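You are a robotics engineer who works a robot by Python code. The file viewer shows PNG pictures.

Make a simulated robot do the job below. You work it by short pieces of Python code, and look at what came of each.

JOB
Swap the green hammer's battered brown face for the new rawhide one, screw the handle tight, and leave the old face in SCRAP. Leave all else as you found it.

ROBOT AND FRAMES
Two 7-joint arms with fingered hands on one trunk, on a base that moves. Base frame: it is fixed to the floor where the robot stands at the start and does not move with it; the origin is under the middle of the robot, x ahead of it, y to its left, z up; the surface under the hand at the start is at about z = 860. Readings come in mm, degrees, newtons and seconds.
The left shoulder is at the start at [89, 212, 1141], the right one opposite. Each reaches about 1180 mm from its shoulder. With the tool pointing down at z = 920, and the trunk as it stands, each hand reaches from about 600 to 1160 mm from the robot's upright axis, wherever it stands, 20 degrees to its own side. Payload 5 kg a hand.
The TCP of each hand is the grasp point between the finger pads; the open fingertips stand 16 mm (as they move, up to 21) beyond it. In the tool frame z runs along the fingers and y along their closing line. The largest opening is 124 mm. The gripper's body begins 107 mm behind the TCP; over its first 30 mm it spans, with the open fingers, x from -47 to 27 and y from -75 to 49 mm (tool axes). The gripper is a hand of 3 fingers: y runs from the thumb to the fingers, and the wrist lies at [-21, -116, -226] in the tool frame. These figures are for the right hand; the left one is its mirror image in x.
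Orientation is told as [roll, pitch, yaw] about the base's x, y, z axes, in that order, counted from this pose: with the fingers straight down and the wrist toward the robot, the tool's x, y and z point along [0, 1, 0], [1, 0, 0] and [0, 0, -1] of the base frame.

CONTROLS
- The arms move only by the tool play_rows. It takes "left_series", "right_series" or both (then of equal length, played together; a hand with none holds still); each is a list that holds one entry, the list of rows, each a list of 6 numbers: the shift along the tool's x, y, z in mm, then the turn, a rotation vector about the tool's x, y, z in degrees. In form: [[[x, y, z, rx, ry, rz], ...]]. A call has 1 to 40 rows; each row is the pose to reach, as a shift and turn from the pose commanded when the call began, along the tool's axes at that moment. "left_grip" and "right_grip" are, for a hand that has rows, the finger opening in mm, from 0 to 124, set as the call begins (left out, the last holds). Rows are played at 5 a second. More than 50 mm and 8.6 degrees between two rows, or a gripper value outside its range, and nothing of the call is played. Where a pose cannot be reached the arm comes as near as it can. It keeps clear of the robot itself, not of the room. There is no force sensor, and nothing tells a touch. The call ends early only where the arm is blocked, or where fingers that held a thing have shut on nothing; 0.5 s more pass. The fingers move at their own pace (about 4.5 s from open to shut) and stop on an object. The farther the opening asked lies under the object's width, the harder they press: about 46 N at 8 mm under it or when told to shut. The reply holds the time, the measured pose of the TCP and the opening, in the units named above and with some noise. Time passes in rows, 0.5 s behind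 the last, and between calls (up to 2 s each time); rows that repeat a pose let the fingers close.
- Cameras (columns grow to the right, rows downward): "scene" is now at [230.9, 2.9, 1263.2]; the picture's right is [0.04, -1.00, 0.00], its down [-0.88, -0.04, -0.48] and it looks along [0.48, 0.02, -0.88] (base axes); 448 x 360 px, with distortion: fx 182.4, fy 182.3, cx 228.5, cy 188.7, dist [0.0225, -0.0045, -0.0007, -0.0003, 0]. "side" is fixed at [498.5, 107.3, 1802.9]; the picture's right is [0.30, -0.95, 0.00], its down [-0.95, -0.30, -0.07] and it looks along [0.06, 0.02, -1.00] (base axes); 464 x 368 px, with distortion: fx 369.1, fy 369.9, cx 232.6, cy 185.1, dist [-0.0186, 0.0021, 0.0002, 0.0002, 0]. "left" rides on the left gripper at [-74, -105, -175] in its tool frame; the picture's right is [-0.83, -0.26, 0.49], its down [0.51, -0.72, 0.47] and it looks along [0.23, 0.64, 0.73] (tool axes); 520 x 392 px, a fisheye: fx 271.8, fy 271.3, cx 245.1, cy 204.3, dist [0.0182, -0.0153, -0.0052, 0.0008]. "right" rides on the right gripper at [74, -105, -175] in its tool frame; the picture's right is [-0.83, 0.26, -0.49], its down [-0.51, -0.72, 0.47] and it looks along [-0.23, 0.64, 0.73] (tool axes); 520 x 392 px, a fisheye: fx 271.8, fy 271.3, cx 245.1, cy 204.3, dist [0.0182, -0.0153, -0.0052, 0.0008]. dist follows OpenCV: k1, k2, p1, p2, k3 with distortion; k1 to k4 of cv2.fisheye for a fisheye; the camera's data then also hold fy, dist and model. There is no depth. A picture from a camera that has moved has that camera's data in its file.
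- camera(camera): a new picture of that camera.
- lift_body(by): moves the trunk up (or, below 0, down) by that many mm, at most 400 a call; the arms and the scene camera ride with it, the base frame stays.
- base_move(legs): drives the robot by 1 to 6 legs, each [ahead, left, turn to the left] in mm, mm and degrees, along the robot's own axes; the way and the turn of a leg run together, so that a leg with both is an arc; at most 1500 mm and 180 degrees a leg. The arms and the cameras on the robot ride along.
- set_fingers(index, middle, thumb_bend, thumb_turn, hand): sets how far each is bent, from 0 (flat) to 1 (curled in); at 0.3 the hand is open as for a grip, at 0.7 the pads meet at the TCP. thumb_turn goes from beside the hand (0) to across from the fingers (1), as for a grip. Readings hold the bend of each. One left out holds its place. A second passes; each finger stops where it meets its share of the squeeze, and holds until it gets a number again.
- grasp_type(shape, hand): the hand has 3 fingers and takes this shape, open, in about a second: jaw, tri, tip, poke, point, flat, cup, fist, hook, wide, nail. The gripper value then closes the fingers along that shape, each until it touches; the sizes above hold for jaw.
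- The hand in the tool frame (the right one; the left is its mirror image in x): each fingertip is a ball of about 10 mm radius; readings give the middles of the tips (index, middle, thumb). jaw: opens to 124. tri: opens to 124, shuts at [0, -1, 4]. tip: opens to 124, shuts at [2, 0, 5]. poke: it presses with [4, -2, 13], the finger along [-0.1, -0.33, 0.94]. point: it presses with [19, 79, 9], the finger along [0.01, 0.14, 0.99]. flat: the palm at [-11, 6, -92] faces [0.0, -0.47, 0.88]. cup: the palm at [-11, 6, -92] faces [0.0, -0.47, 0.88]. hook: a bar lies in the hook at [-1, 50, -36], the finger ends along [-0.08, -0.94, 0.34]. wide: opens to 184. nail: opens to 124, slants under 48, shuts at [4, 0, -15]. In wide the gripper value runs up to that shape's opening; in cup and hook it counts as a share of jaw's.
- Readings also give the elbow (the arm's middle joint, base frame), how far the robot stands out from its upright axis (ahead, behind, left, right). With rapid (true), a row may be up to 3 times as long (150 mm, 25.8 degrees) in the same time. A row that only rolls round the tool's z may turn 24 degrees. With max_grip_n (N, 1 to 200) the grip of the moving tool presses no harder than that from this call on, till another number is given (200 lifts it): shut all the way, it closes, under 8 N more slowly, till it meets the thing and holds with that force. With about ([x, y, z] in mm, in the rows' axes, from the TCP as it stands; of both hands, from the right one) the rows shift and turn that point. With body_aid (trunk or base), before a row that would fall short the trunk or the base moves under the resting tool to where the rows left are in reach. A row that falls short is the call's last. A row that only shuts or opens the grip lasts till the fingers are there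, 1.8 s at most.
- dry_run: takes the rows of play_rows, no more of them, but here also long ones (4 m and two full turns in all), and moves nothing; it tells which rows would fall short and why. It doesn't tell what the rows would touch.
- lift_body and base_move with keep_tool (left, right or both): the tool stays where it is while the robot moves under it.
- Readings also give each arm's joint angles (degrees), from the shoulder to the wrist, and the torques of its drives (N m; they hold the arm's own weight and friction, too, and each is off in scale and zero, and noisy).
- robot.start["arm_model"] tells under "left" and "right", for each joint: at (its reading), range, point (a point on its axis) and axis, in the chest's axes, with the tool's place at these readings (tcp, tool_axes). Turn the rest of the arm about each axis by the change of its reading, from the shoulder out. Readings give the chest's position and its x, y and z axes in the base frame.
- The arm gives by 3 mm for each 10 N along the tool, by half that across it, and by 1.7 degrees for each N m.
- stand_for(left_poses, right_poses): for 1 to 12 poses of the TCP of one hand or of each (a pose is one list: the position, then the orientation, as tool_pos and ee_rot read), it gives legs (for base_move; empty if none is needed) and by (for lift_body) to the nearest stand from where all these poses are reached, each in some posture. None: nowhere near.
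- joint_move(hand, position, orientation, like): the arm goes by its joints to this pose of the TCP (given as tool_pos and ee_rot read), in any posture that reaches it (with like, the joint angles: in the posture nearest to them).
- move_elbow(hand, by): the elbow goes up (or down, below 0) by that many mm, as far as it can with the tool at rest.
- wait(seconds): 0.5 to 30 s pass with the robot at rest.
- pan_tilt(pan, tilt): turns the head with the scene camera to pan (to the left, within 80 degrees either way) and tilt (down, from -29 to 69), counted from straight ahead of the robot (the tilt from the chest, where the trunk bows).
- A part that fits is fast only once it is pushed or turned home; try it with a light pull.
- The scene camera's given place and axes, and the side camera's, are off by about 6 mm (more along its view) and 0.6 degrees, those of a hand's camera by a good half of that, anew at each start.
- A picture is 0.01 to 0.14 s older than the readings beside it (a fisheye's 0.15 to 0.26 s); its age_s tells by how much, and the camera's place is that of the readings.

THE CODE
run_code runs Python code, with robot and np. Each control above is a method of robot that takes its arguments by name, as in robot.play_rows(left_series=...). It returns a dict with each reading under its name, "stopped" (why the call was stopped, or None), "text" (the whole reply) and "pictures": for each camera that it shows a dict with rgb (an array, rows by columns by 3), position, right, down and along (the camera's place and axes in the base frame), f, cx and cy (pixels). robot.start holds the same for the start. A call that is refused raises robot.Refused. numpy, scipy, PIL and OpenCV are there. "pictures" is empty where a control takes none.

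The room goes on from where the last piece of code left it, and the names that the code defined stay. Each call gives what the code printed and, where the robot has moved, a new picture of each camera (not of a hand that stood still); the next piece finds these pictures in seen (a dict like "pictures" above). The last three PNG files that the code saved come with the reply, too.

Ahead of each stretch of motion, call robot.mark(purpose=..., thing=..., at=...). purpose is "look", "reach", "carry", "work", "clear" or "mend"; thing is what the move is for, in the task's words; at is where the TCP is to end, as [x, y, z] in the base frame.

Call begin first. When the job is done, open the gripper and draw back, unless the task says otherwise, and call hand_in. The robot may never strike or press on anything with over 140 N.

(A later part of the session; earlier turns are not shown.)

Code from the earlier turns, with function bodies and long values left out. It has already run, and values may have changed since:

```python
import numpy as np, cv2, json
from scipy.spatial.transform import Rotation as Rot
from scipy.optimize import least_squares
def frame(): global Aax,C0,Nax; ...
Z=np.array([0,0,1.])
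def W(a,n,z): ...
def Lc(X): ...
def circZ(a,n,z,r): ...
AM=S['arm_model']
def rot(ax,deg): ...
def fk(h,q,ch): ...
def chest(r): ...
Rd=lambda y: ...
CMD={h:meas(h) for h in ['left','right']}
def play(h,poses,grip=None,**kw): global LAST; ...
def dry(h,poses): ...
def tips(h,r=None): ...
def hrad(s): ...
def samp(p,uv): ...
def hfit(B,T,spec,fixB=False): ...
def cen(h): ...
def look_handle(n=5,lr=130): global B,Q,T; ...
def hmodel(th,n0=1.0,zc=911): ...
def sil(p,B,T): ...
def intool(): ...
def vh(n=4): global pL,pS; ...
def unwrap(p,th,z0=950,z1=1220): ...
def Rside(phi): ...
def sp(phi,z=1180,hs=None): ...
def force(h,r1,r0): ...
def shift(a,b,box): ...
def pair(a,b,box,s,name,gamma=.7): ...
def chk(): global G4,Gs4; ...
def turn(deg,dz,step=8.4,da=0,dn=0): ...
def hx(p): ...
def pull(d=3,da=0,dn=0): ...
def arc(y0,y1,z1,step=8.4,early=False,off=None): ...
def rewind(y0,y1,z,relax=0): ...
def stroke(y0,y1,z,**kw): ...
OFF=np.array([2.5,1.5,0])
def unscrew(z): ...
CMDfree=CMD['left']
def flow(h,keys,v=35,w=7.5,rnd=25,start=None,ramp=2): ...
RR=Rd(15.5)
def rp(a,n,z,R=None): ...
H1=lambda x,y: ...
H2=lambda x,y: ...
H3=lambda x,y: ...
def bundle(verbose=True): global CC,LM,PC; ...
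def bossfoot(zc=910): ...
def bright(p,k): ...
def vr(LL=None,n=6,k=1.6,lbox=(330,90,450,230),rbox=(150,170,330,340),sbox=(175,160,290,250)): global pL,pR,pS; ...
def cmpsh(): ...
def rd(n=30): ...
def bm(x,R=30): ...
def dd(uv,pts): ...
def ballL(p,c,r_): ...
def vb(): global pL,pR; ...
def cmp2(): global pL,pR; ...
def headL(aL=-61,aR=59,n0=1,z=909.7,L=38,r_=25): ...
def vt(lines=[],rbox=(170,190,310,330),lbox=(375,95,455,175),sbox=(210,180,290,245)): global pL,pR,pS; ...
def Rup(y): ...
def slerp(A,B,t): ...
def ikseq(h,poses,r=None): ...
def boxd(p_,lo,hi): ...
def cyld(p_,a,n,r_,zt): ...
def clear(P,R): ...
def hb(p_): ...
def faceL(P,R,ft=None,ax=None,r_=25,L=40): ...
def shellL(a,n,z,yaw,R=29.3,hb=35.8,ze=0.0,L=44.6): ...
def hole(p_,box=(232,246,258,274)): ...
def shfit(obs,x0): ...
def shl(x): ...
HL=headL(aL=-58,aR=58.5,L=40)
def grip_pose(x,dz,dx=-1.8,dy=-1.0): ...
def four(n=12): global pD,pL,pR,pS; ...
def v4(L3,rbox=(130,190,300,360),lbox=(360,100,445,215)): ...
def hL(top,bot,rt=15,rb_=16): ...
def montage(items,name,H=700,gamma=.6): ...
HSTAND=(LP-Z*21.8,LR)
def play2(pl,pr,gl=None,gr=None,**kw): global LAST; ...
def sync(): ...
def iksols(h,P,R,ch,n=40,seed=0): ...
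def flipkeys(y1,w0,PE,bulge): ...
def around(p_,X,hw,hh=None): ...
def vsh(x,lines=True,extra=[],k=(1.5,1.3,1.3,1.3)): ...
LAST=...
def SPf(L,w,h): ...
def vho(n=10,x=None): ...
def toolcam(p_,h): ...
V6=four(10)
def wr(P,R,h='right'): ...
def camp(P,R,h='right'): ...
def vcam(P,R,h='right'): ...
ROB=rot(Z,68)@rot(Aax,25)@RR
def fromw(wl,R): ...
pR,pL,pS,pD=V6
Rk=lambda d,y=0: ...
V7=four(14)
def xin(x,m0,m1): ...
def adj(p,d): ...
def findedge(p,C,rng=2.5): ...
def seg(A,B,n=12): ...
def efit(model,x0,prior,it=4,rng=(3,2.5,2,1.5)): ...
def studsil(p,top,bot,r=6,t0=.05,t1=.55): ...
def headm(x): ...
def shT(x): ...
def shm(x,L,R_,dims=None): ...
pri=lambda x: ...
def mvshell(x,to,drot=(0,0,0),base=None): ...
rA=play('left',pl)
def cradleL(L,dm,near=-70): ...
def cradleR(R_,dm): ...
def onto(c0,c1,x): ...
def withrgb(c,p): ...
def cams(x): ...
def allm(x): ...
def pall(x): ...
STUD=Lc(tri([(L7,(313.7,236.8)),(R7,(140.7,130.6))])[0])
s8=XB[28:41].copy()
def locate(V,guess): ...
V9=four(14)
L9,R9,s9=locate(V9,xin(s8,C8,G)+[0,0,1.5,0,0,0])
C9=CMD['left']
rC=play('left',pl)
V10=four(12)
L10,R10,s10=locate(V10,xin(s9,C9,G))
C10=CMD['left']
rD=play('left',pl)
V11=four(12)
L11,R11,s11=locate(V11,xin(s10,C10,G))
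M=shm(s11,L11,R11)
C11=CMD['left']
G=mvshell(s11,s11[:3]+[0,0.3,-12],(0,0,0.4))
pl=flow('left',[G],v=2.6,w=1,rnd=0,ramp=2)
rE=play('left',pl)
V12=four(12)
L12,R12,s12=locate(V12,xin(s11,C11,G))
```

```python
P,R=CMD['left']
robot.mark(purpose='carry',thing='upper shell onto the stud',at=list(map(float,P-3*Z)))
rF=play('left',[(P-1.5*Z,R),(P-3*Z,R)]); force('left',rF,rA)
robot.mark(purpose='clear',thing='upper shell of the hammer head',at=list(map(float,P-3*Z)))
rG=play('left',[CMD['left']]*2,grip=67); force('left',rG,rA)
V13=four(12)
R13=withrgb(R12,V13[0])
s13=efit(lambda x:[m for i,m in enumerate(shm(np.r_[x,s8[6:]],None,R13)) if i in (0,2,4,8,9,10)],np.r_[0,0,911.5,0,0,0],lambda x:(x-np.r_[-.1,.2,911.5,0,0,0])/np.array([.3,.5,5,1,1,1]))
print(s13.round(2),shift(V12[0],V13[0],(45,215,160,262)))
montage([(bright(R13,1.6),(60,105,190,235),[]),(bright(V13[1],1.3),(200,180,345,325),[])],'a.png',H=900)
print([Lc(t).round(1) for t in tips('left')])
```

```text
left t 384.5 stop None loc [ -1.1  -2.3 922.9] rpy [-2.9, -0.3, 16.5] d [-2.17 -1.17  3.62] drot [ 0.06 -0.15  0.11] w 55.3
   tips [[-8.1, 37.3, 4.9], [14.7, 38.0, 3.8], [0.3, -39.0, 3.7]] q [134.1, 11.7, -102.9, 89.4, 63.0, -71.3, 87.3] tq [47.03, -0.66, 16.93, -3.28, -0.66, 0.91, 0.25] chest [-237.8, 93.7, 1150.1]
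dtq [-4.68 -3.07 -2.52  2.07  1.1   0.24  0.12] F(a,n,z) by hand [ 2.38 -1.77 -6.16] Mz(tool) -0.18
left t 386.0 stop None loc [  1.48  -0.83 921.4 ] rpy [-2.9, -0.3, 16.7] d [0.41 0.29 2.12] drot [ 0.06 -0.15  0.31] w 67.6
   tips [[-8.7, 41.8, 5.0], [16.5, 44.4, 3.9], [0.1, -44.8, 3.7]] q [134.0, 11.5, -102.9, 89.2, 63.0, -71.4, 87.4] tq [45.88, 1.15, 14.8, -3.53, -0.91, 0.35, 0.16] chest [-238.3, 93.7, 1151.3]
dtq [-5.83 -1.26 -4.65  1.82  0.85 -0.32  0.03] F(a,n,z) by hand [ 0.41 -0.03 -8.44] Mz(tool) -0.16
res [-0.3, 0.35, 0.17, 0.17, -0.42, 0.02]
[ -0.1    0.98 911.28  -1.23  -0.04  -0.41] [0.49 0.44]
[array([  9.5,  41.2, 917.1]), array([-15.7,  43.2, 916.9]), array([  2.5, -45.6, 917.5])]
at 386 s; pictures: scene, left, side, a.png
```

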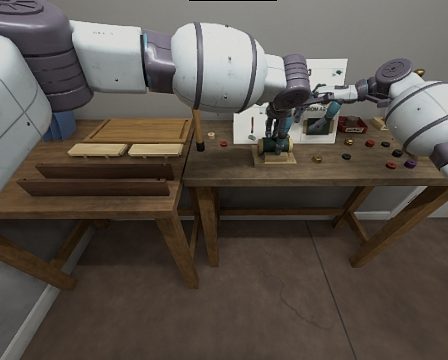

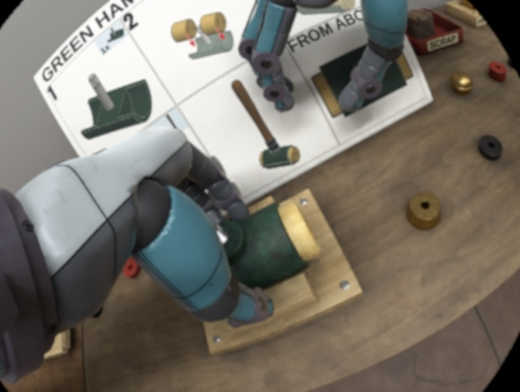

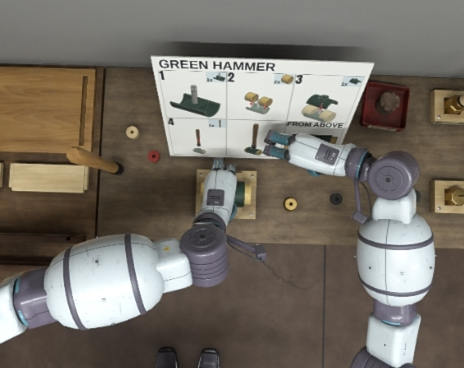

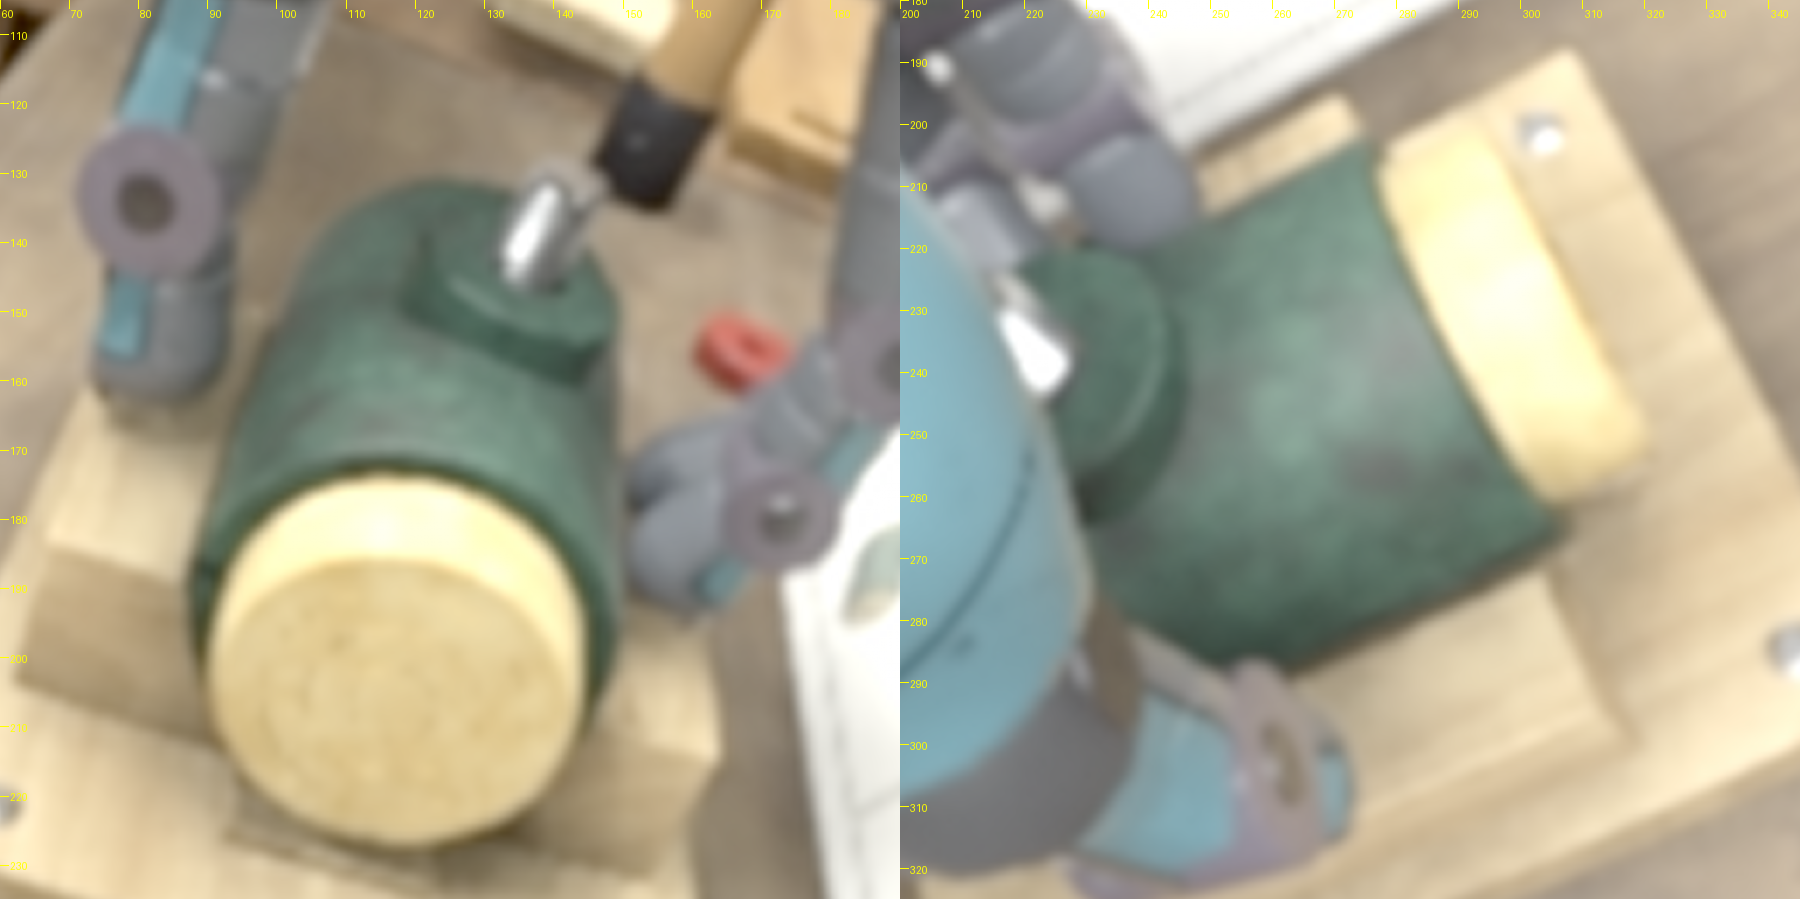

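```python
L_=[]
for k,v in list(globals().items()):
    if isinstance(v,dict) and 'left_joint angles' in v: L_.append((v['time_s'],k,Lc(np.array(v['left_tool_pos'])).round(),v['left_ee_rot'],v['left_width'],v['left_joint angles'],v['left_joint torques']))
for l in sorted(L_,key=lambda l:l[0]): print(*l)
print(OFF,Lc(CMDfree[0]) if isinstance(CMDfree,tuple) else CMDfree)
```

```text
0.0 S [-197.  127. 1083.] [-0.1, 0.0, 0.1] 123.5 [80.1, 63.0, -11.3, 129.8, 68.8, -106.4, 41.8] [25.13, 16.17, 11.33, -0.97, -0.59, 1.06, 0.11]
27.6 r_free [   3.   53. 1193.] [-0.2, 11.1, 15.4] 49.5 [147.6, 48.8, -76.7, 121.3, 94.0, -107.3, 86.6] [32.27, -5.73, 12.91, -7.86, -0.87, 0.26, 0.08]
29.9 r2 [   3.   44. 1194.] [-0.1, 9.2, 15.6] 25.2 [148.2, 48.7, -76.2, 123.2, 93.4, -107.8, 88.3] [31.3, -7.01, 13.13, -6.6, -0.05, 0.46, 0.11]
31.8 r3 [   1.   -3. 1198.] [0.1, -0.2, 15.5] 25.9 [152.2, 48.2, -75.3, 132.7, 91.5, -109.3, 96.3] [26.7, -7.21, 9.88, -8.6, -0.3, 0.15, -0.07]
32.7 r4 [   2.   -3. 1199.] [0.0, 0.0, 15.5] 25.5 [152.2, 48.2, -75.2, 132.5, 91.7, -109.4, 96.2] [30.09, -6.64, 12.91, -10.58, -1.59, 0.1, 0.19]
34.2 r5 [   2.   -4. 1199.] [0.1, 0.1, 38.0] 24.7 [159.9, 42.7, -85.3, 129.5, 97.6, -115.7, 118.8] [30.19, -6.48, 12.63, -10.76, -1.18, -0.71, 0.15]
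157.1 rfree [   3.   -1. 1210.] [-0.2, 0.2, 38.0] 24.3 [161.3, 42.7, -86.0, 128.3, 98.1, -115.1, 117.9] [30.04, -6.43, 12.51, -10.27, -1.35, -0.49, 0.14]
158.2 rfree2 [   4.    0. 1226.] [-0.2, 0.1, 38.0] 25.1 [163.6, 42.5, -86.7, 126.7, 99.2, -115.0, 116.4] [29.43, -5.85, 12.11, -10.6, -1.37, -0.37, 0.21]
171.4 ra [-276.   55. 1130.] [-0.2, -0.3, -24.9] 25.9 [142.4, 94.8, -75.8, 127.9, 102.7, -80.1, 11.8] [13.35, -10.58, 14.32, -5.42, 0.01, 1.58, 0.12]
190.2 ra2 [-274.   55. 1130.] [-0.1, -0.3, -24.9] 24.5 [142.4, 94.8, -75.8, 127.9, 102.7, -80.1, 11.8] [13.07, -10.08, 14.21, -5.52, 0.05, 1.61, 0.21]
193.9 rc [-274.   55. 1130.] [-0.1, -0.3, -24.9] 25.4 [142.4, 94.8, -75.7, 127.9, 102.7, -80.1, 11.8] [13.5, -10.07, 14.16, -5.94, 0.0, 1.63, 0.16]
194.9 rd_ [-276.   55. 1129.] [-0.1, -0.3, -24.9] 25.4 [142.3, 94.8, -75.8, 127.9, 102.7, -80.0, 11.8] [13.43, -9.81, 14.1, -5.84, 0.03, 1.59, 0.14]
199.1 rup [-275.   55. 1130.] [-0.2, -0.3, -24.9] 25.9 [142.4, 94.8, -75.8, 127.9, 102.7, -80.1, 11.8] [13.56, -10.46, 14.19, -5.66, -0.04, 1.62, 0.16]
217.5 rdn [-275.   55. 1130.] [-0.1, -0.3, -24.9] 24.9 [145.3, 94.6, -78.0, 127.7, 102.8, -80.6, 11.9] [13.39, -11.02, 14.05, -5.34, -0.03, 1.65, 0.11]
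229.5 rold [-275.   55. 1130.] [0.0, 0.1, -24.8] 24.1 [145.0, 94.6, -78.2, 127.9, 102.4, -80.7, 11.9] [13.15, -11.14, 14.0, -5.56, 0.04, 1.6, 0.12]
360.9 rf [-120. -259. 1001.] [1.0, -3.0, 15.5] 66.4 [146.9, 27.1, -99.2, 133.8, 68.0, -89.2, 107.6] [34.22, -1.21, 13.44, -5.51, -1.28, -0.36, 0.2]
363.3 rb [-120. -259. 1001.] [1.0, -3.0, 15.5] 55.7 [146.9, 27.1, -99.3, 133.8, 68.0, -89.2, 107.6] [35.52, -0.63, 14.11, -5.72, -1.39, -0.1, 0.19]
363.3 r0 [-120. -259. 1001.] [1.0, -3.0, 15.5] 55.7 [146.9, 27.1, -99.3, 133.8, 68.0, -89.2, 107.6] [35.52, -0.63, 14.11, -5.72, -1.39, -0.1, 0.19]
365.0 r1 [-120. -260. 1000.] [1.1, -2.9, 15.5] 55.4 [146.8, 27.1, -99.4, 133.8, 67.9, -89.2, 107.6] [36.74, -0.4, 15.78, -6.42, -1.76, -0.35, 0.3]
373.4 r [ -56.   -4. 1000.] [-1.5, -2.9, 16.1] 55.3 [140.1, 18.1, -101.5, 95.2, 65.4, -73.6, 84.1] [50.01, 1.34, 19.53, -5.84, -1.92, 0.76, 0.25]
375.8 rA [  1.  -2. 975.] [-1.3, -1.1, 16.0] 55.2 [137.9, 11.6, -101.2, 89.3, 66.1, -74.0, 84.6] [51.71, 2.41, 19.45, -5.35, -1.76, 0.67, 0.13]
378.0 rB [  1.  -0. 964.] [-2.9, -0.1, 15.4] 55.2 [136.7, 12.1, -101.1, 89.0, 66.2, -72.3, 84.2] [51.36, 2.16, 19.05, -5.75, -1.75, 0.7, 0.2]
379.6 rC [ -0.   0. 953.] [-2.8, 0.0, 16.1] 55.2 [136.0, 12.0, -101.4, 89.1, 65.5, -72.3, 85.1] [52.37, 1.32, 19.29, -5.51, -1.63, 0.5, 0.14]
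382.0 rD [ -0.  -1. 934.] [-2.8, 0.0, 16.1] 55.2 [135.0, 11.8, -102.6, 89.3, 64.3, -71.3, 86.3] [51.52, 0.91, 19.53, -4.74, -1.28, 0.81, 0.19]
383.9 rE [ -0.  -0. 922.] [-2.8, 0.0, 16.6] 55.2 [134.2, 11.6, -102.9, 89.2, 63.3, -71.4, 87.2] [51.65, -0.55, 19.72, -3.94, -1.5, 1.22, 0.37]
384.5 rF [ -1.  -2. 923.] [-2.9, -0.3, 16.5] 55.3 [134.1, 11.7, -102.9, 89.4, 63.0, -71.3, 87.3] [47.03, -0.66, 16.93, -3.28, -0.66, 0.91, 0.25]
386.0 LAST [  1.  -1. 921.] [-2.9, -0.3, 16.7] 67.6 [134.0, 11.5, -102.9, 89.2, 63.0, -71.4, 87.4] [45.88, 1.15, 14.8, -3.53, -0.91, 0.35, 0.16]
386.0 rG [  1.  -1. 921.] [-2.9, -0.3, 16.7] 67.6 [134.0, 11.5, -102.9, 89.2, 63.0, -71.4, 87.4] [45.88, 1.15, 14.8, -3.53, -0.91, 0.35, 0.16]
[2.5 1.5 0. ] [   4.32   -0.22 1211.  ]
at 386 s; pictures: none, as the robot has not moved
```

```python
off=np.array([3.3,1.5,0])
hp=lambda y,z,c=(0,0):(W(c[0],c[1],z)-Rd(y)@off,Rd(y))
pre=flow('left',[(W(0,0,1010),CMD['left'][1]),(HSTAND[0]+65*Z,HSTAND[1]),HSTAND,(HSTAND[0]+130*Z,HSTAND[1]),hp(0,1240),hp(0,1205)],v=60,w=12)
o=ikseq('left',pre)
for (P,R),(q,pts) in list(zip(pre,o))[::2]: print(Lc(P).round(),q.round(),Lc(pts[3]).round())
for ys in (np.arange(0,121,15),np.arange(0,-136,-15)):
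    o=ikseq('left',pre+[hp(y,1205) for y in ys])[len(pre):]
    for y,(q,pts) in zip(ys,o): print(y,q.round(),Lc(pts[3]).round(),np.linalg.norm(fk('left',q,chest(LAST))[0]-hp(y,1205)[0]).round(1))
```

```text
[  1.  -1. 938.] [ 135.   12. -102.   89.   64.  -72.   86.] [-444. -263. 1227.]
[ -21.    4. 1022.] [140.  15. -98.  89.  70. -73.  78.] [-468. -276. 1266.]
[-119.   24. 1081.] [141.  26. -94.  90.  78. -67.  52.] [-561. -305. 1270.]
[-218.   44. 1139.] [140.  34. -88.  85.  90. -67.  22.] [-619. -332. 1263.]
[-275.   55. 1126.] [137.  38. -86.  82.  96. -67.   5.] [-647. -343. 1238.]
[-275.   55. 1208.] [142.  35. -84.  76.  99. -73.   3.] [-627. -341. 1276.]
[-190.   38. 1239.] [146.  29. -86.  77.  95. -74.  19.] [-579. -328. 1312.]
[ -76.   14. 1239.] [149.  19. -89.  78.  89. -75.  40.] [-501. -313. 1345.]
[   2.   -2. 1223.] [151.  11. -91.  76.  86. -77.  52.] [-435. -306. 1358.]
0 [150.  11. -92.  77.  85. -76.  54.] [-439. -303. 1350.] 0.0
15 [152.   8. -95.  76.  83. -82.  68.] [-414. -309. 1367.] 0.0
30 [154.   4. -97.  73.  84. -89.  81.] [-382. -314. 1378.] 0.0
45 [155.   0. -99.  68.  85. -96.  92.] [-347. -317. 1382.] 0.0
60 [ 154.   -4. -101.   61.   87. -104.  102.] [-309. -320. 1379.] 0.0
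75 [ 154.   -9. -103.   52.   90. -111.  111.] [-270. -323. 1368.] 0.0
90 [ 152.  -15. -104.   41.   91. -119.  118.] [-227. -327. 1350.] 0.0
105 [ 149.  -22. -106.   23.   91. -126.  122.] [-168. -339. 1319.] 0.0
120 [ 147.  -28. -107.    9.   91. -131.  128.] [-126. -353. 1290.] 11.6
0 [150.  11. -92.  77.  85. -76.  54.] [-439. -303. 1350.] 0.0
-15 [147.  13. -88.  77.  89. -72.  37.] [-455. -295. 1329.] 0.0
-30 [143.  14. -84.  75.  95. -70.  19.] [-461. -287. 1304.] 0.0
-45 [140.  13. -79.  70. 101. -72.  -0.] [-455. -278. 1281.] 0.0
-60 [137.  11. -75.  64. 107. -77. -19.] [-437. -270. 1263.] 0.0
-75 [136.   7. -71.  56. 112. -84. -36.] [-408. -265. 1254.] 0.0
-90 [136.   2. -69.  46. 116. -93. -53.] [-368. -265. 1254.] 0.0
-105 [ 137.   -4.  -68.   32.  117. -104.  -71.] [-312. -272. 1266.] 0.0
-120 [ 141.  -15.  -69.    9.  116. -117.  -94.] [-222. -303. 1290.] 4.6
-135 [ 141.  -17.  -70.    9.  115. -123. -107.] [-212. -307. 1290.] 19.9
at 386 s; pictures: none, as the robot has not moved
```

```python
rgL=np.array(AM['left']['range'])
def ikb(poses,ch,q,m=3):
    out=[]; q=np.array(q,float); lo=rgL[:,0]+m; hi=rgL[:,1]-m; lo[3]=35
    for P,R in poses:
        q0=np.clip(q,lo+.01,hi-.01)
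        def f(x):
            p,Rr,pts,axs=fk('left',x,ch); return np.r_[p-P,300*Rot.from_matrix(Rr@R.T).as_rotvec(),0.05*(x-q0)]
        s=least_squares(f,q0,bounds=(lo,hi)); q=s.x; out.append((q,np.abs(s.fun[:6]).max()))
    return out
ch0=chest(LAST)
for da,dn in [(0,0),(0,80),(0,130),(0,180),(0,230),(60,130),(100,130),(100,180)]:
    ch=(ch0[0]+da*Aax+dn*Nax,ch0[1]); res=[]
    for ys in (np.arange(-10,151,10),np.arange(-10,-200,-10)):
        o=ikb([hp(y,1203) for y in ys],ch,[150,20,-85,95,88,-85,50]); ok=[(y,q) for y,(q,e) in zip(ys,o) if e<.3]; res.append(ok[-1])
    print(da,dn,res[0][0],res[0][1].round(),res[1][0],res[1][1].round())
def p6(P,R):
    e=Rot.from_matrix(R@Rd(0).T).as_euler('xyz',degrees=True); return [float(v) for v in np.r_[P,e]]
print(robot.stand_for(left_poses=[p6(*hp(y,1205)) for y in (100,55,10,-35,-80,-125,-170)])['text'])
print(robot.stand_for(left_poses=[p6(*hp(y,1205)) for y in (80,55,10,-35,-80,-125,-145)])['text'])
```

```text
0 0 90 [ 158.  -17. -120.   41.  108. -112.  117.] -100 [ 136.   -2.  -66.   38.  115. -101.  -64.]
0 80 100 [ 167.  -15. -124.   56.  124. -112.  134.] -140 [ 146.   -4.  -96.   40.  148. -112.  -99.]
0 130 90 [ 166.   -7. -112.   71.  115. -112.  137.] -150 [ 147.   -0.  -93.   52.  148. -112. -100.]
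0 180 80 [ 166.   -2. -104.   83.  110. -112.  138.] -160 [ 148.    1.  -92.   62.  149. -112. -103.]
0 230 70 [ 165.    1.  -97.   92.  107. -112.  137.] -180 [ 161.   -1. -109.   69.  160. -112. -127.]
60 130 90 [ 166.    0. -111.   79.  113. -112.  139.] -150 [ 146.    7.  -92.   60.  147. -112. -100.]
100 130 90 [ 166.    5. -110.   84.  111. -112.  139.] -160 [ 158.    6. -115.   62.  161. -112. -121.]
100 180 80 [ 166.   10. -104.   94.  108. -112.  138.] -170 [ 160.    9. -111.   72.  158. -112. -124.]
legs: [[225.0, -75.0, 0.0]]
by: 0.0
legs: [[225.0, -75.0, 0.0]]
by: 0.0
at 386 s; pictures: scene, side
```

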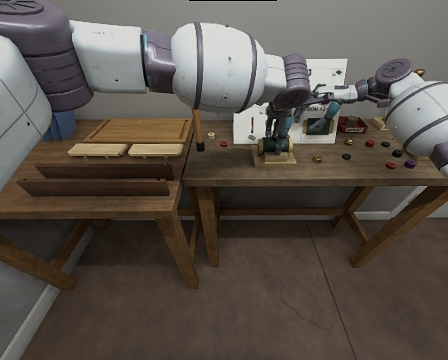

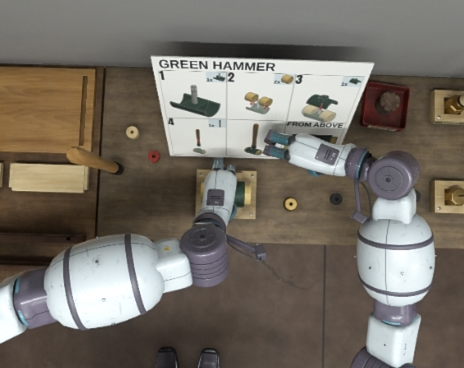

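```python
P,R=CMD['left']; PRE=(HSTAND[0]+66*Z,HSTAND[1])
pl=flow('left',[(P+100*Z,R),(W(-170,35,1160),slerp(R,PRE[1],.7)),PRE],v=32,w=7,rnd=18,ramp=2)
print([Lc(p).round().tolist() for p,_ in pl])
robot.mark(purpose='reach',thing="green hammer's handle",at=list(map(float,PRE[0])))
r=play('left',pl,grip=66)
if not r['stopped']:
    r=robot.base_move(legs=[[160,-100,0]],keep_tool='both'); LAST=r; print(r['text']); sync()
V14=four(12)
print(Lc(CMD['left'][0]),Lc(CMD['right'][0]))
montage([(bright(pR,1.4),around(pR,W(10,0,920),80),HL),(bright(pD,1.2),(190,160,260,230),HL)],'a.png',H=900)
```

```text
[[1.0, -1.0, 930.0], [1.0, -1.0, 950.0], [1.0, -1.0, 981.0], [0.0, -1.0, 1012.0], [-17.0, 3.0, 1034.0], [-41.0, 8.0, 1054.0], [-64.0, 13.0, 1073.0], [-87.0, 18.0, 1092.0], [-111.0, 23.0, 1111.0], [-134.0, 27.0, 1131.0], [-158.0, 32.0, 1150.0], [-185.0, 38.0, 1162.0], [-215.0, 44.0, 1166.0], [-245.0, 49.0, 1170.0], [-265.0, 53.0, 1173.0], [-275.0, 55.0, 1174.0]]
left t 389.7 stop None loc [-275.22   53.3  1173.3 ] rpy [0.0, 0.2, -24.9] d [-0.22 -1.7  -0.9 ] drot [0.08 0.18 0.1 ] w 66.5
   tips [[-8.7, 41.8, 5.0], [16.0, 42.7, 4.0], [0.1, -44.1, 4.5]] q [140.9, 36.5, -85.4, 79.0, 98.5, -70.4, 4.4] tq [46.51, -3.12, 16.01, -3.49, 0.14, 1.36, 0.04] chest [-238.1, 93.4, 1150.4]
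time_s: 394.2
left_tool_pos: [504.9, 409.5, 1173.5]
left_ee_rot: [0.0, 0.1, -24.8]
left_width: 66.5
left_shape: jaw
left_bend: [0.49, 0.49, 0.48, 1.0]
left_fingertips: [[-8.7, 41.8, 5.0], [16.0, 42.7, 4.0], [0.1, -44.1, 4.5]]
left_joint angles: [143.5, 57.9, -83.0, 105.6, 100.5, -73.3, 10.9]
left_joint torques: [35.14, -6.61, 16.39, -4.6, 0.1, 1.22, 0.1]
left_elbow: [51.2, 692.7, 1239.0]
right_tool_pos: [649.7, 32.4, 950.6]
right_ee_rot: [0.1, -24.9, 83.5]
right_width: 43.2
right_shape: jaw
right_bend: [0.57, 0.56, 0.55, 1.0]
right_fingertips: [[9.0, 30.3, 4.5], [-16.9, 29.9, 4.8], [0.4, -31.9, 3.4]]
right_joint angles: [84.0, 56.1, -40.3, 102.2, 108.2, -57.1, -39.4]
right_joint torques: [34.47, 16.24, 19.26, 6.46, 0.98, 1.2, 0.23]
right_elbow: [348.4, -465.4, 976.4]
trunk travel left (down, up): [-331.0, 233.0]
robot x, y, heading: [-129.6, 19.5, 15.6]
stands out: [800.0, 288.0, 682.0, 691.0]
chest position: [-57.3, 39.3, 1149.5]
chest axes: [[0.8032, 0.2239, -0.552], [-0.2685, 0.9633, 0.0001], [0.5318, 0.1481, 0.8338]]
head pan, tilt: [-0.1, 45.1]
[-275.16   53.49 1173.5 ] [126.92  92.22 950.6 ]
at 394 s; pictures: scene, left, side, a.png
```

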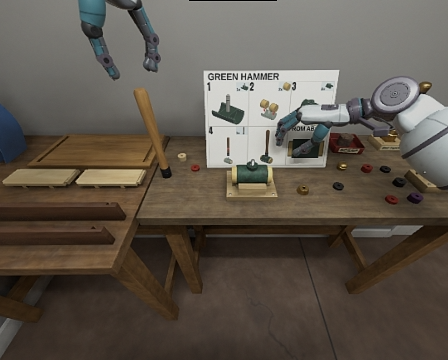

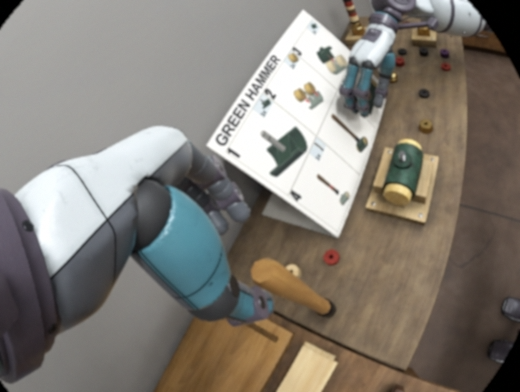

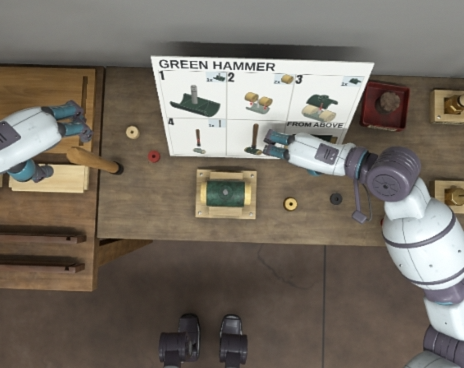

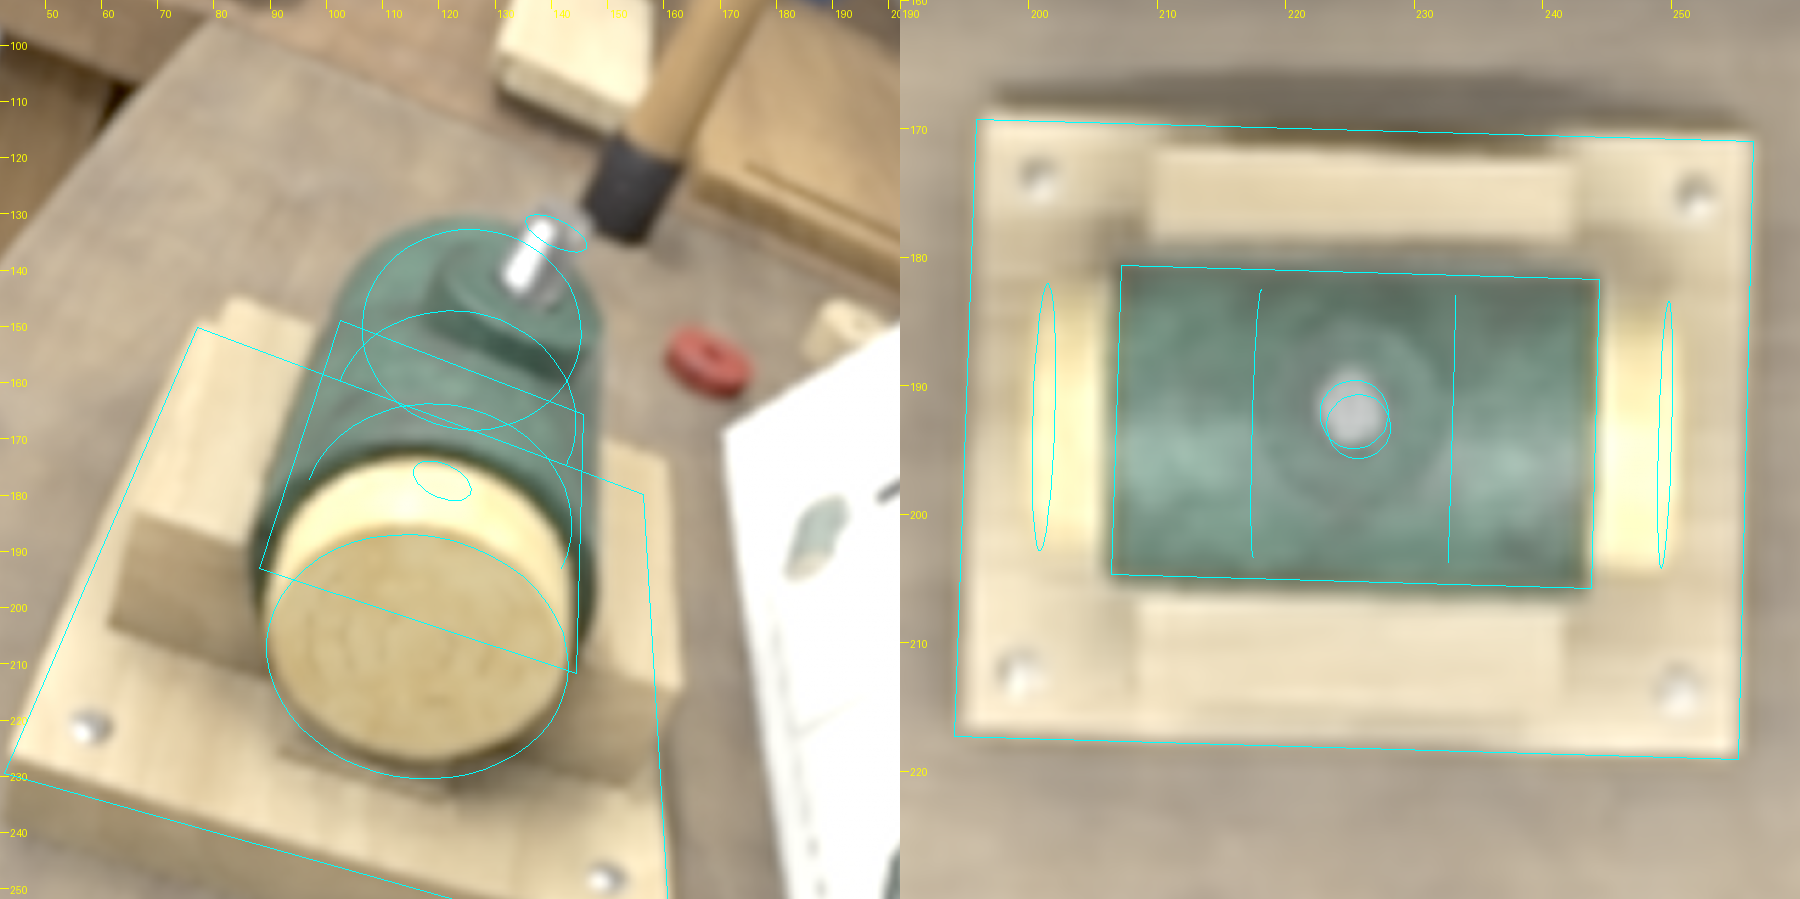

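```python
a,b=V6[3],V14[3]
print('side: plate',shift(a,b,(192,208,206,220)),shift(a,b,(246,208,259,222)),'Lface',shift(a,b,(197,180,204,206)),'Rface',shift(a,b,(247,181,253,207)),'stud',shift(a,b,(221,188,229,196)))
a,b=V7[0],V14[0]
print('right: plate',shift(a,b,(45,235,160,262)),'rail',shift(a,b,(58,175,82,210)),'face',shift(a,b,(92,181,140,229)),'face tex',shift(a,b,(100,192,132,220)),'ferrule',shift(a,b,(148,112,168,138)))
import matplotlib; matplotlib.use('Agg')
```

```text
side: plate [-0.01 -0.01] [0. 0.] Lface [-0.09  0.01] Rface [0.08 0.32] stud [ 0.06 -0.64]
right: plate [0.22 0.3 ] rail [0.11 0.01] face [0.12 0.54] face tex [0.2  0.44] ferrule [ 0.75 -0.45]
Traceback (most recent call last):
  File "code169", line 5, in <module>
    import matplotlib; matplotlib.use('Agg')
    ^^^^^^^^^^^^^^^^^
ModuleNotFoundError: No module named 'matplotlib'
at 394 s; pictures: none, as the robot has not moved
```

```python
for nm,p_ in (('start',robot.start['pictures']['side']),('V6',V6[3]),('now',V14[3])):
    im=np.asarray(p_['rgb'],float); pr_=(im[186:200,:,0]-im[186:200,:,2]).mean(0); g=im[186:200].mean((0,2))
    print(nm,'L',g[197:209].round(),'R',g[242:254].round())
montage([(bright(V7[0],1.3),(80,165,155,240),[]),(bright(V14[0],1.3),(80,165,155,240),[])],'b.png',H=750)
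top,bot=W(-277.5,57,1131),W(-277.5,57,860)
montage([(bright(pL,1.2),(230,235,350,335),hL(top,bot)),(bright(pS,1.2),(115,80,195,190),hL(top,bot)),(bright(pD,1.2),(60,130,130,190),hL(top,bot))],'a.png',H=640)
montage([(bright(pL,1.2),around(pL,W(0,0,915),50),HL),(bright(pS,1.2),around(pS,W(0,0,915),35),HL)],'c.png',H=750)
```

```text
start L [133. 133. 131. 140. 170. 180. 177. 179. 179. 117.  78.  78.] R [ 82.  81.  71.  63.  64.  68.  65.  66. 100. 134. 134. 134.]
V6 L [136. 137. 136. 156. 188. 194. 195. 196. 199. 205. 208. 208.] R [202. 201. 202. 202. 203. 202. 202. 202. 190. 146. 140. 143.]
now L [137. 138. 137. 155. 186. 188. 184. 187. 183. 118.  82.  86.] R [ 86.  81. 105. 191. 193. 190. 191. 193. 185. 144. 139. 142.]
at 394 s; pictures: b.png, a.png, c.png
```

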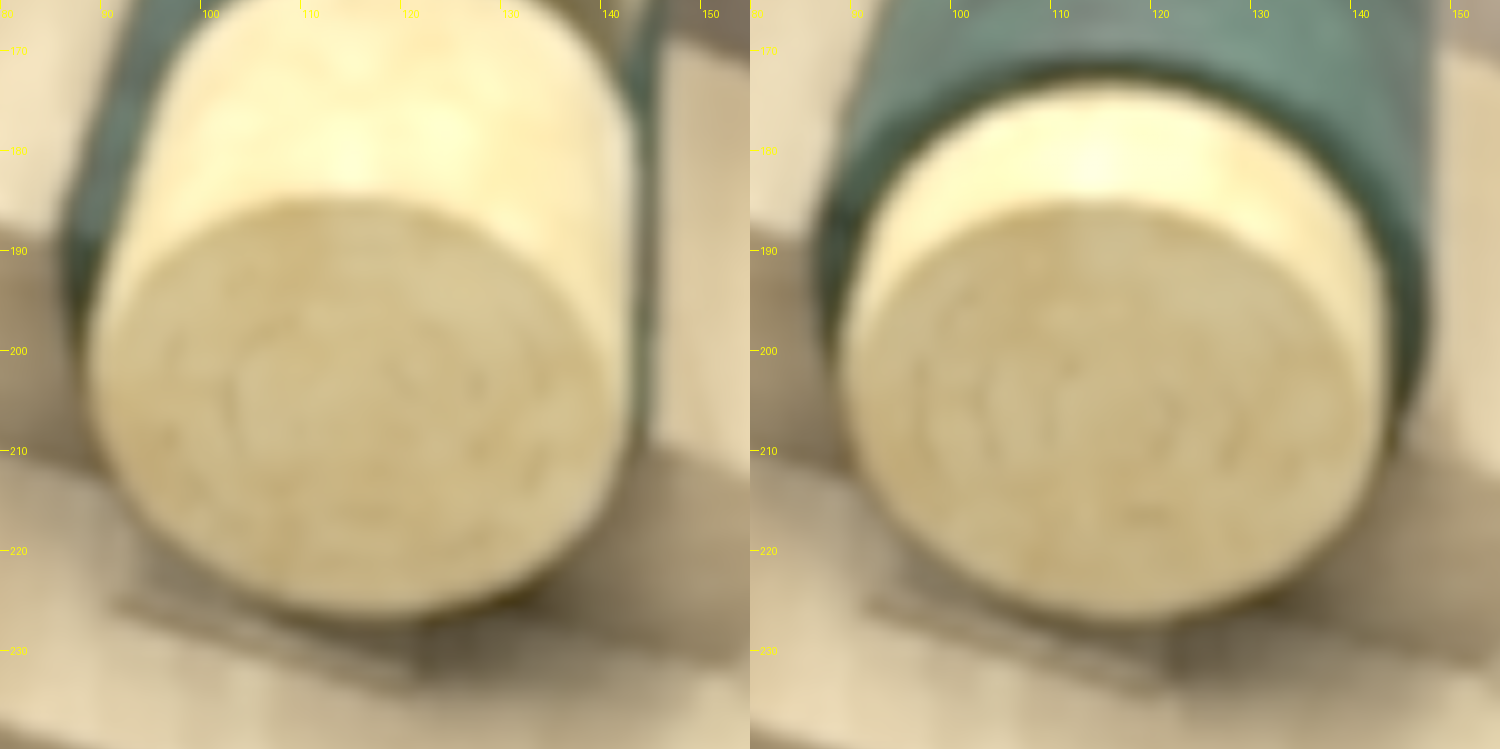

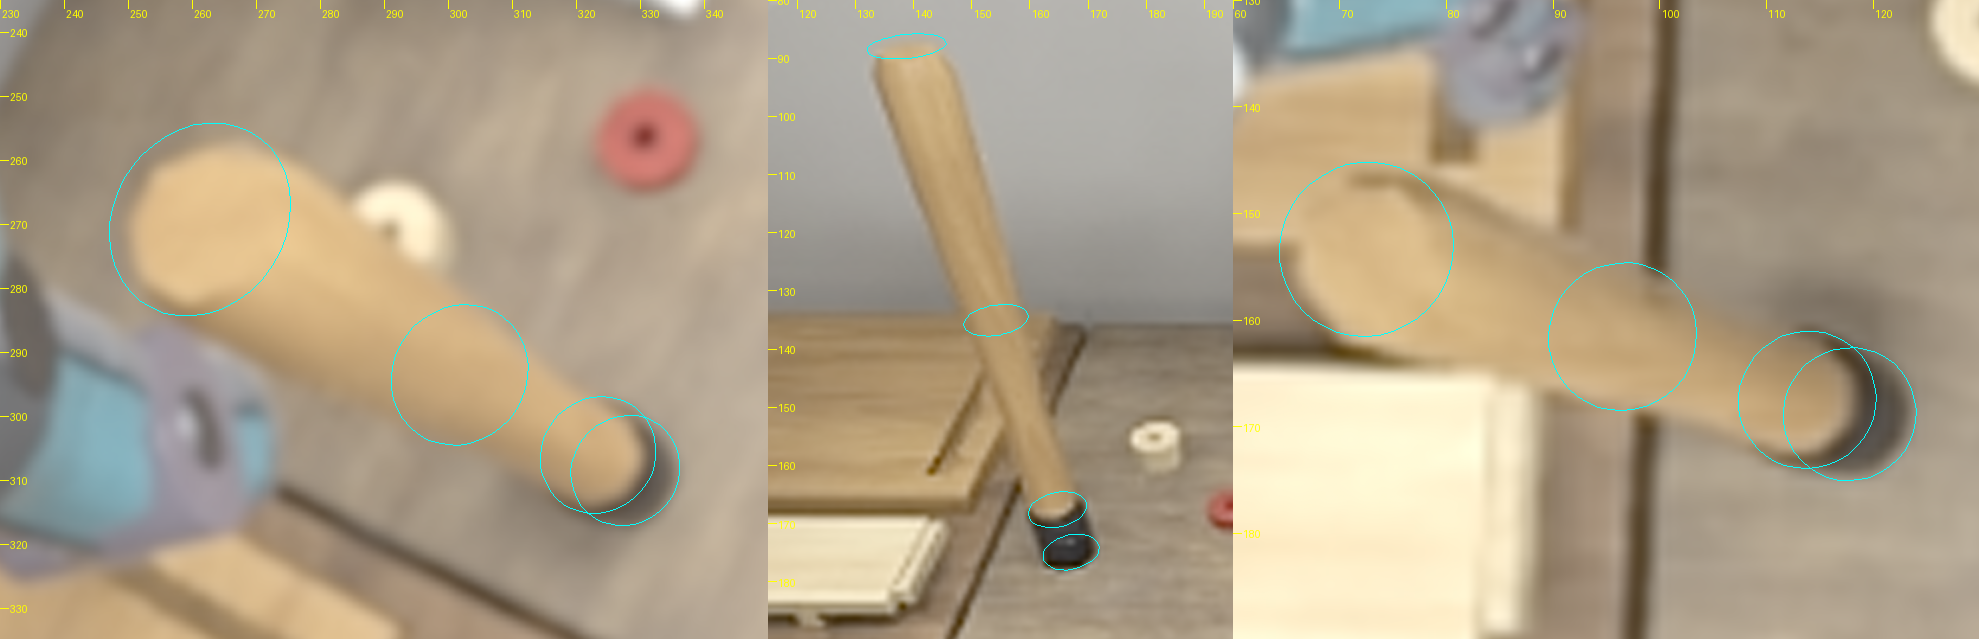

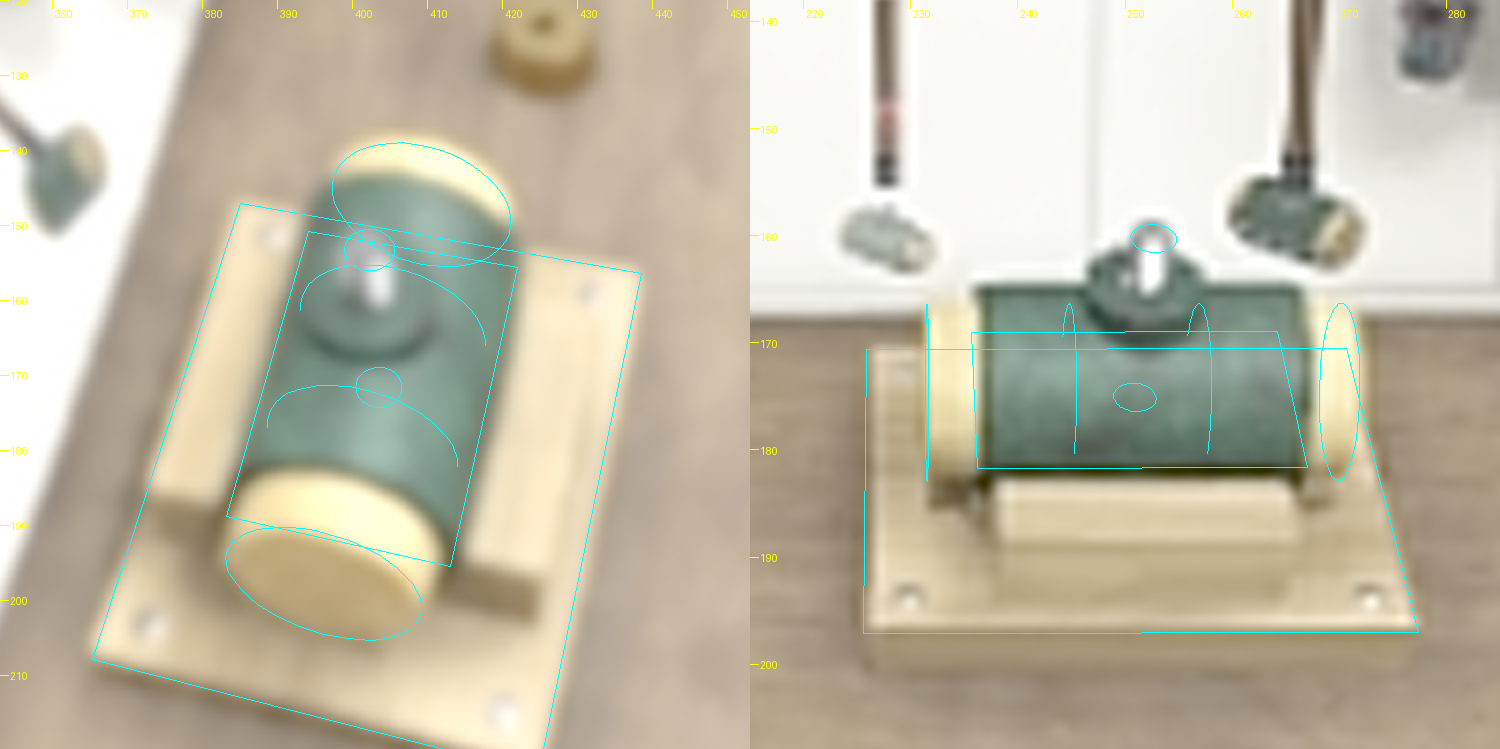

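```python
RQ=rot(Z,90)@RR; PQ=W(0.8,-1.5,918)
pr=flow('right',[(W(110,60,1000),slerp(ROB,RQ,.35)),(W(20,0,1003),RQ),(PQ+70*Z,RQ),(PQ+44*Z,RQ)],v=15,w=3,rnd=14,ramp=2); pr.append(pr[-1])
dry('right',pr)
for P,R in pr[::2]: print(Lc(P).round(),Lc(P+R@[-3,72,18]).round(),Lc(P+R@[0,-72,18]).round())
robot.mark(purpose='reach',thing="hammer's two faces",at=list(map(float,pr[-1][0])))
rq0=play('right',pr,grip=124)
V15=four(10)
print([Lc(t).round(1) for t in tips('right')])
montage([(bright(pR,1.3),around(pR,W(0,0,935),110),HL),(bright(pS,1.2),around(pS,W(0,0,945),42),[])],'a.png',H=850)
```

```text
18 every row is in reach
right fingertips at the last pose, as now bent (base frame): [[509.0, 157.0, 958.0], [533.0, 163.0, 958.0], [535.0, 99.0, 960.0]]
[126.  90. 955.] [ 59. 119. 968.] [180.  68. 909.]
[119.  77. 974.] [ 50. 103. 983.] [177.  58. 932.]
[110.  61. 997.] [  39.   83. 1000.] [172.  46. 959.]
[  87.   45. 1001.] [ 15.  62. 998.] [153.  33. 968.]
[  63.   29. 1002.] [-10.  41. 993.] [131.  21. 974.]
[  39.   12. 1002.] [-34.  19. 989.] [109.   9. 980.]
[ 15.  -0. 999.] [-57.   3. 981.] [ 87.  -0. 980.]
[  1.  -1. 977.] [-71.   2. 959.] [ 73.  -1. 959.]
[  1.  -1. 962.] [-71.   2. 944.] [ 73.  -2. 944.]
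right t 398.0 stop None loc [ -0.62  -1.29 962.4 ] rpy [-0.2, -0.1, 105.6] d [-1.42  0.21  0.4 ] drot [ 0.15 -0.17  0.1 ] w 118.0
   tips [[9.0, 69.8, 4.2], [-16.2, 72.1, 5.1], [-0.5, -73.1, 2.0]] q [101.3, 43.0, -54.6, 109.1, 98.5, -80.9, -28.6] tq [39.4, 7.55, 18.57, 4.32, 0.46, 1.21, 0.04] chest [-57.0, 39.5, 1149.0]
[array([-70.4, -10.4, 958.3]), array([-72.8,  14.8, 957.5]), array([ 72.5,  -0.7, 960.3])]
at 398 s; pictures: scene, right, side, a.png
```

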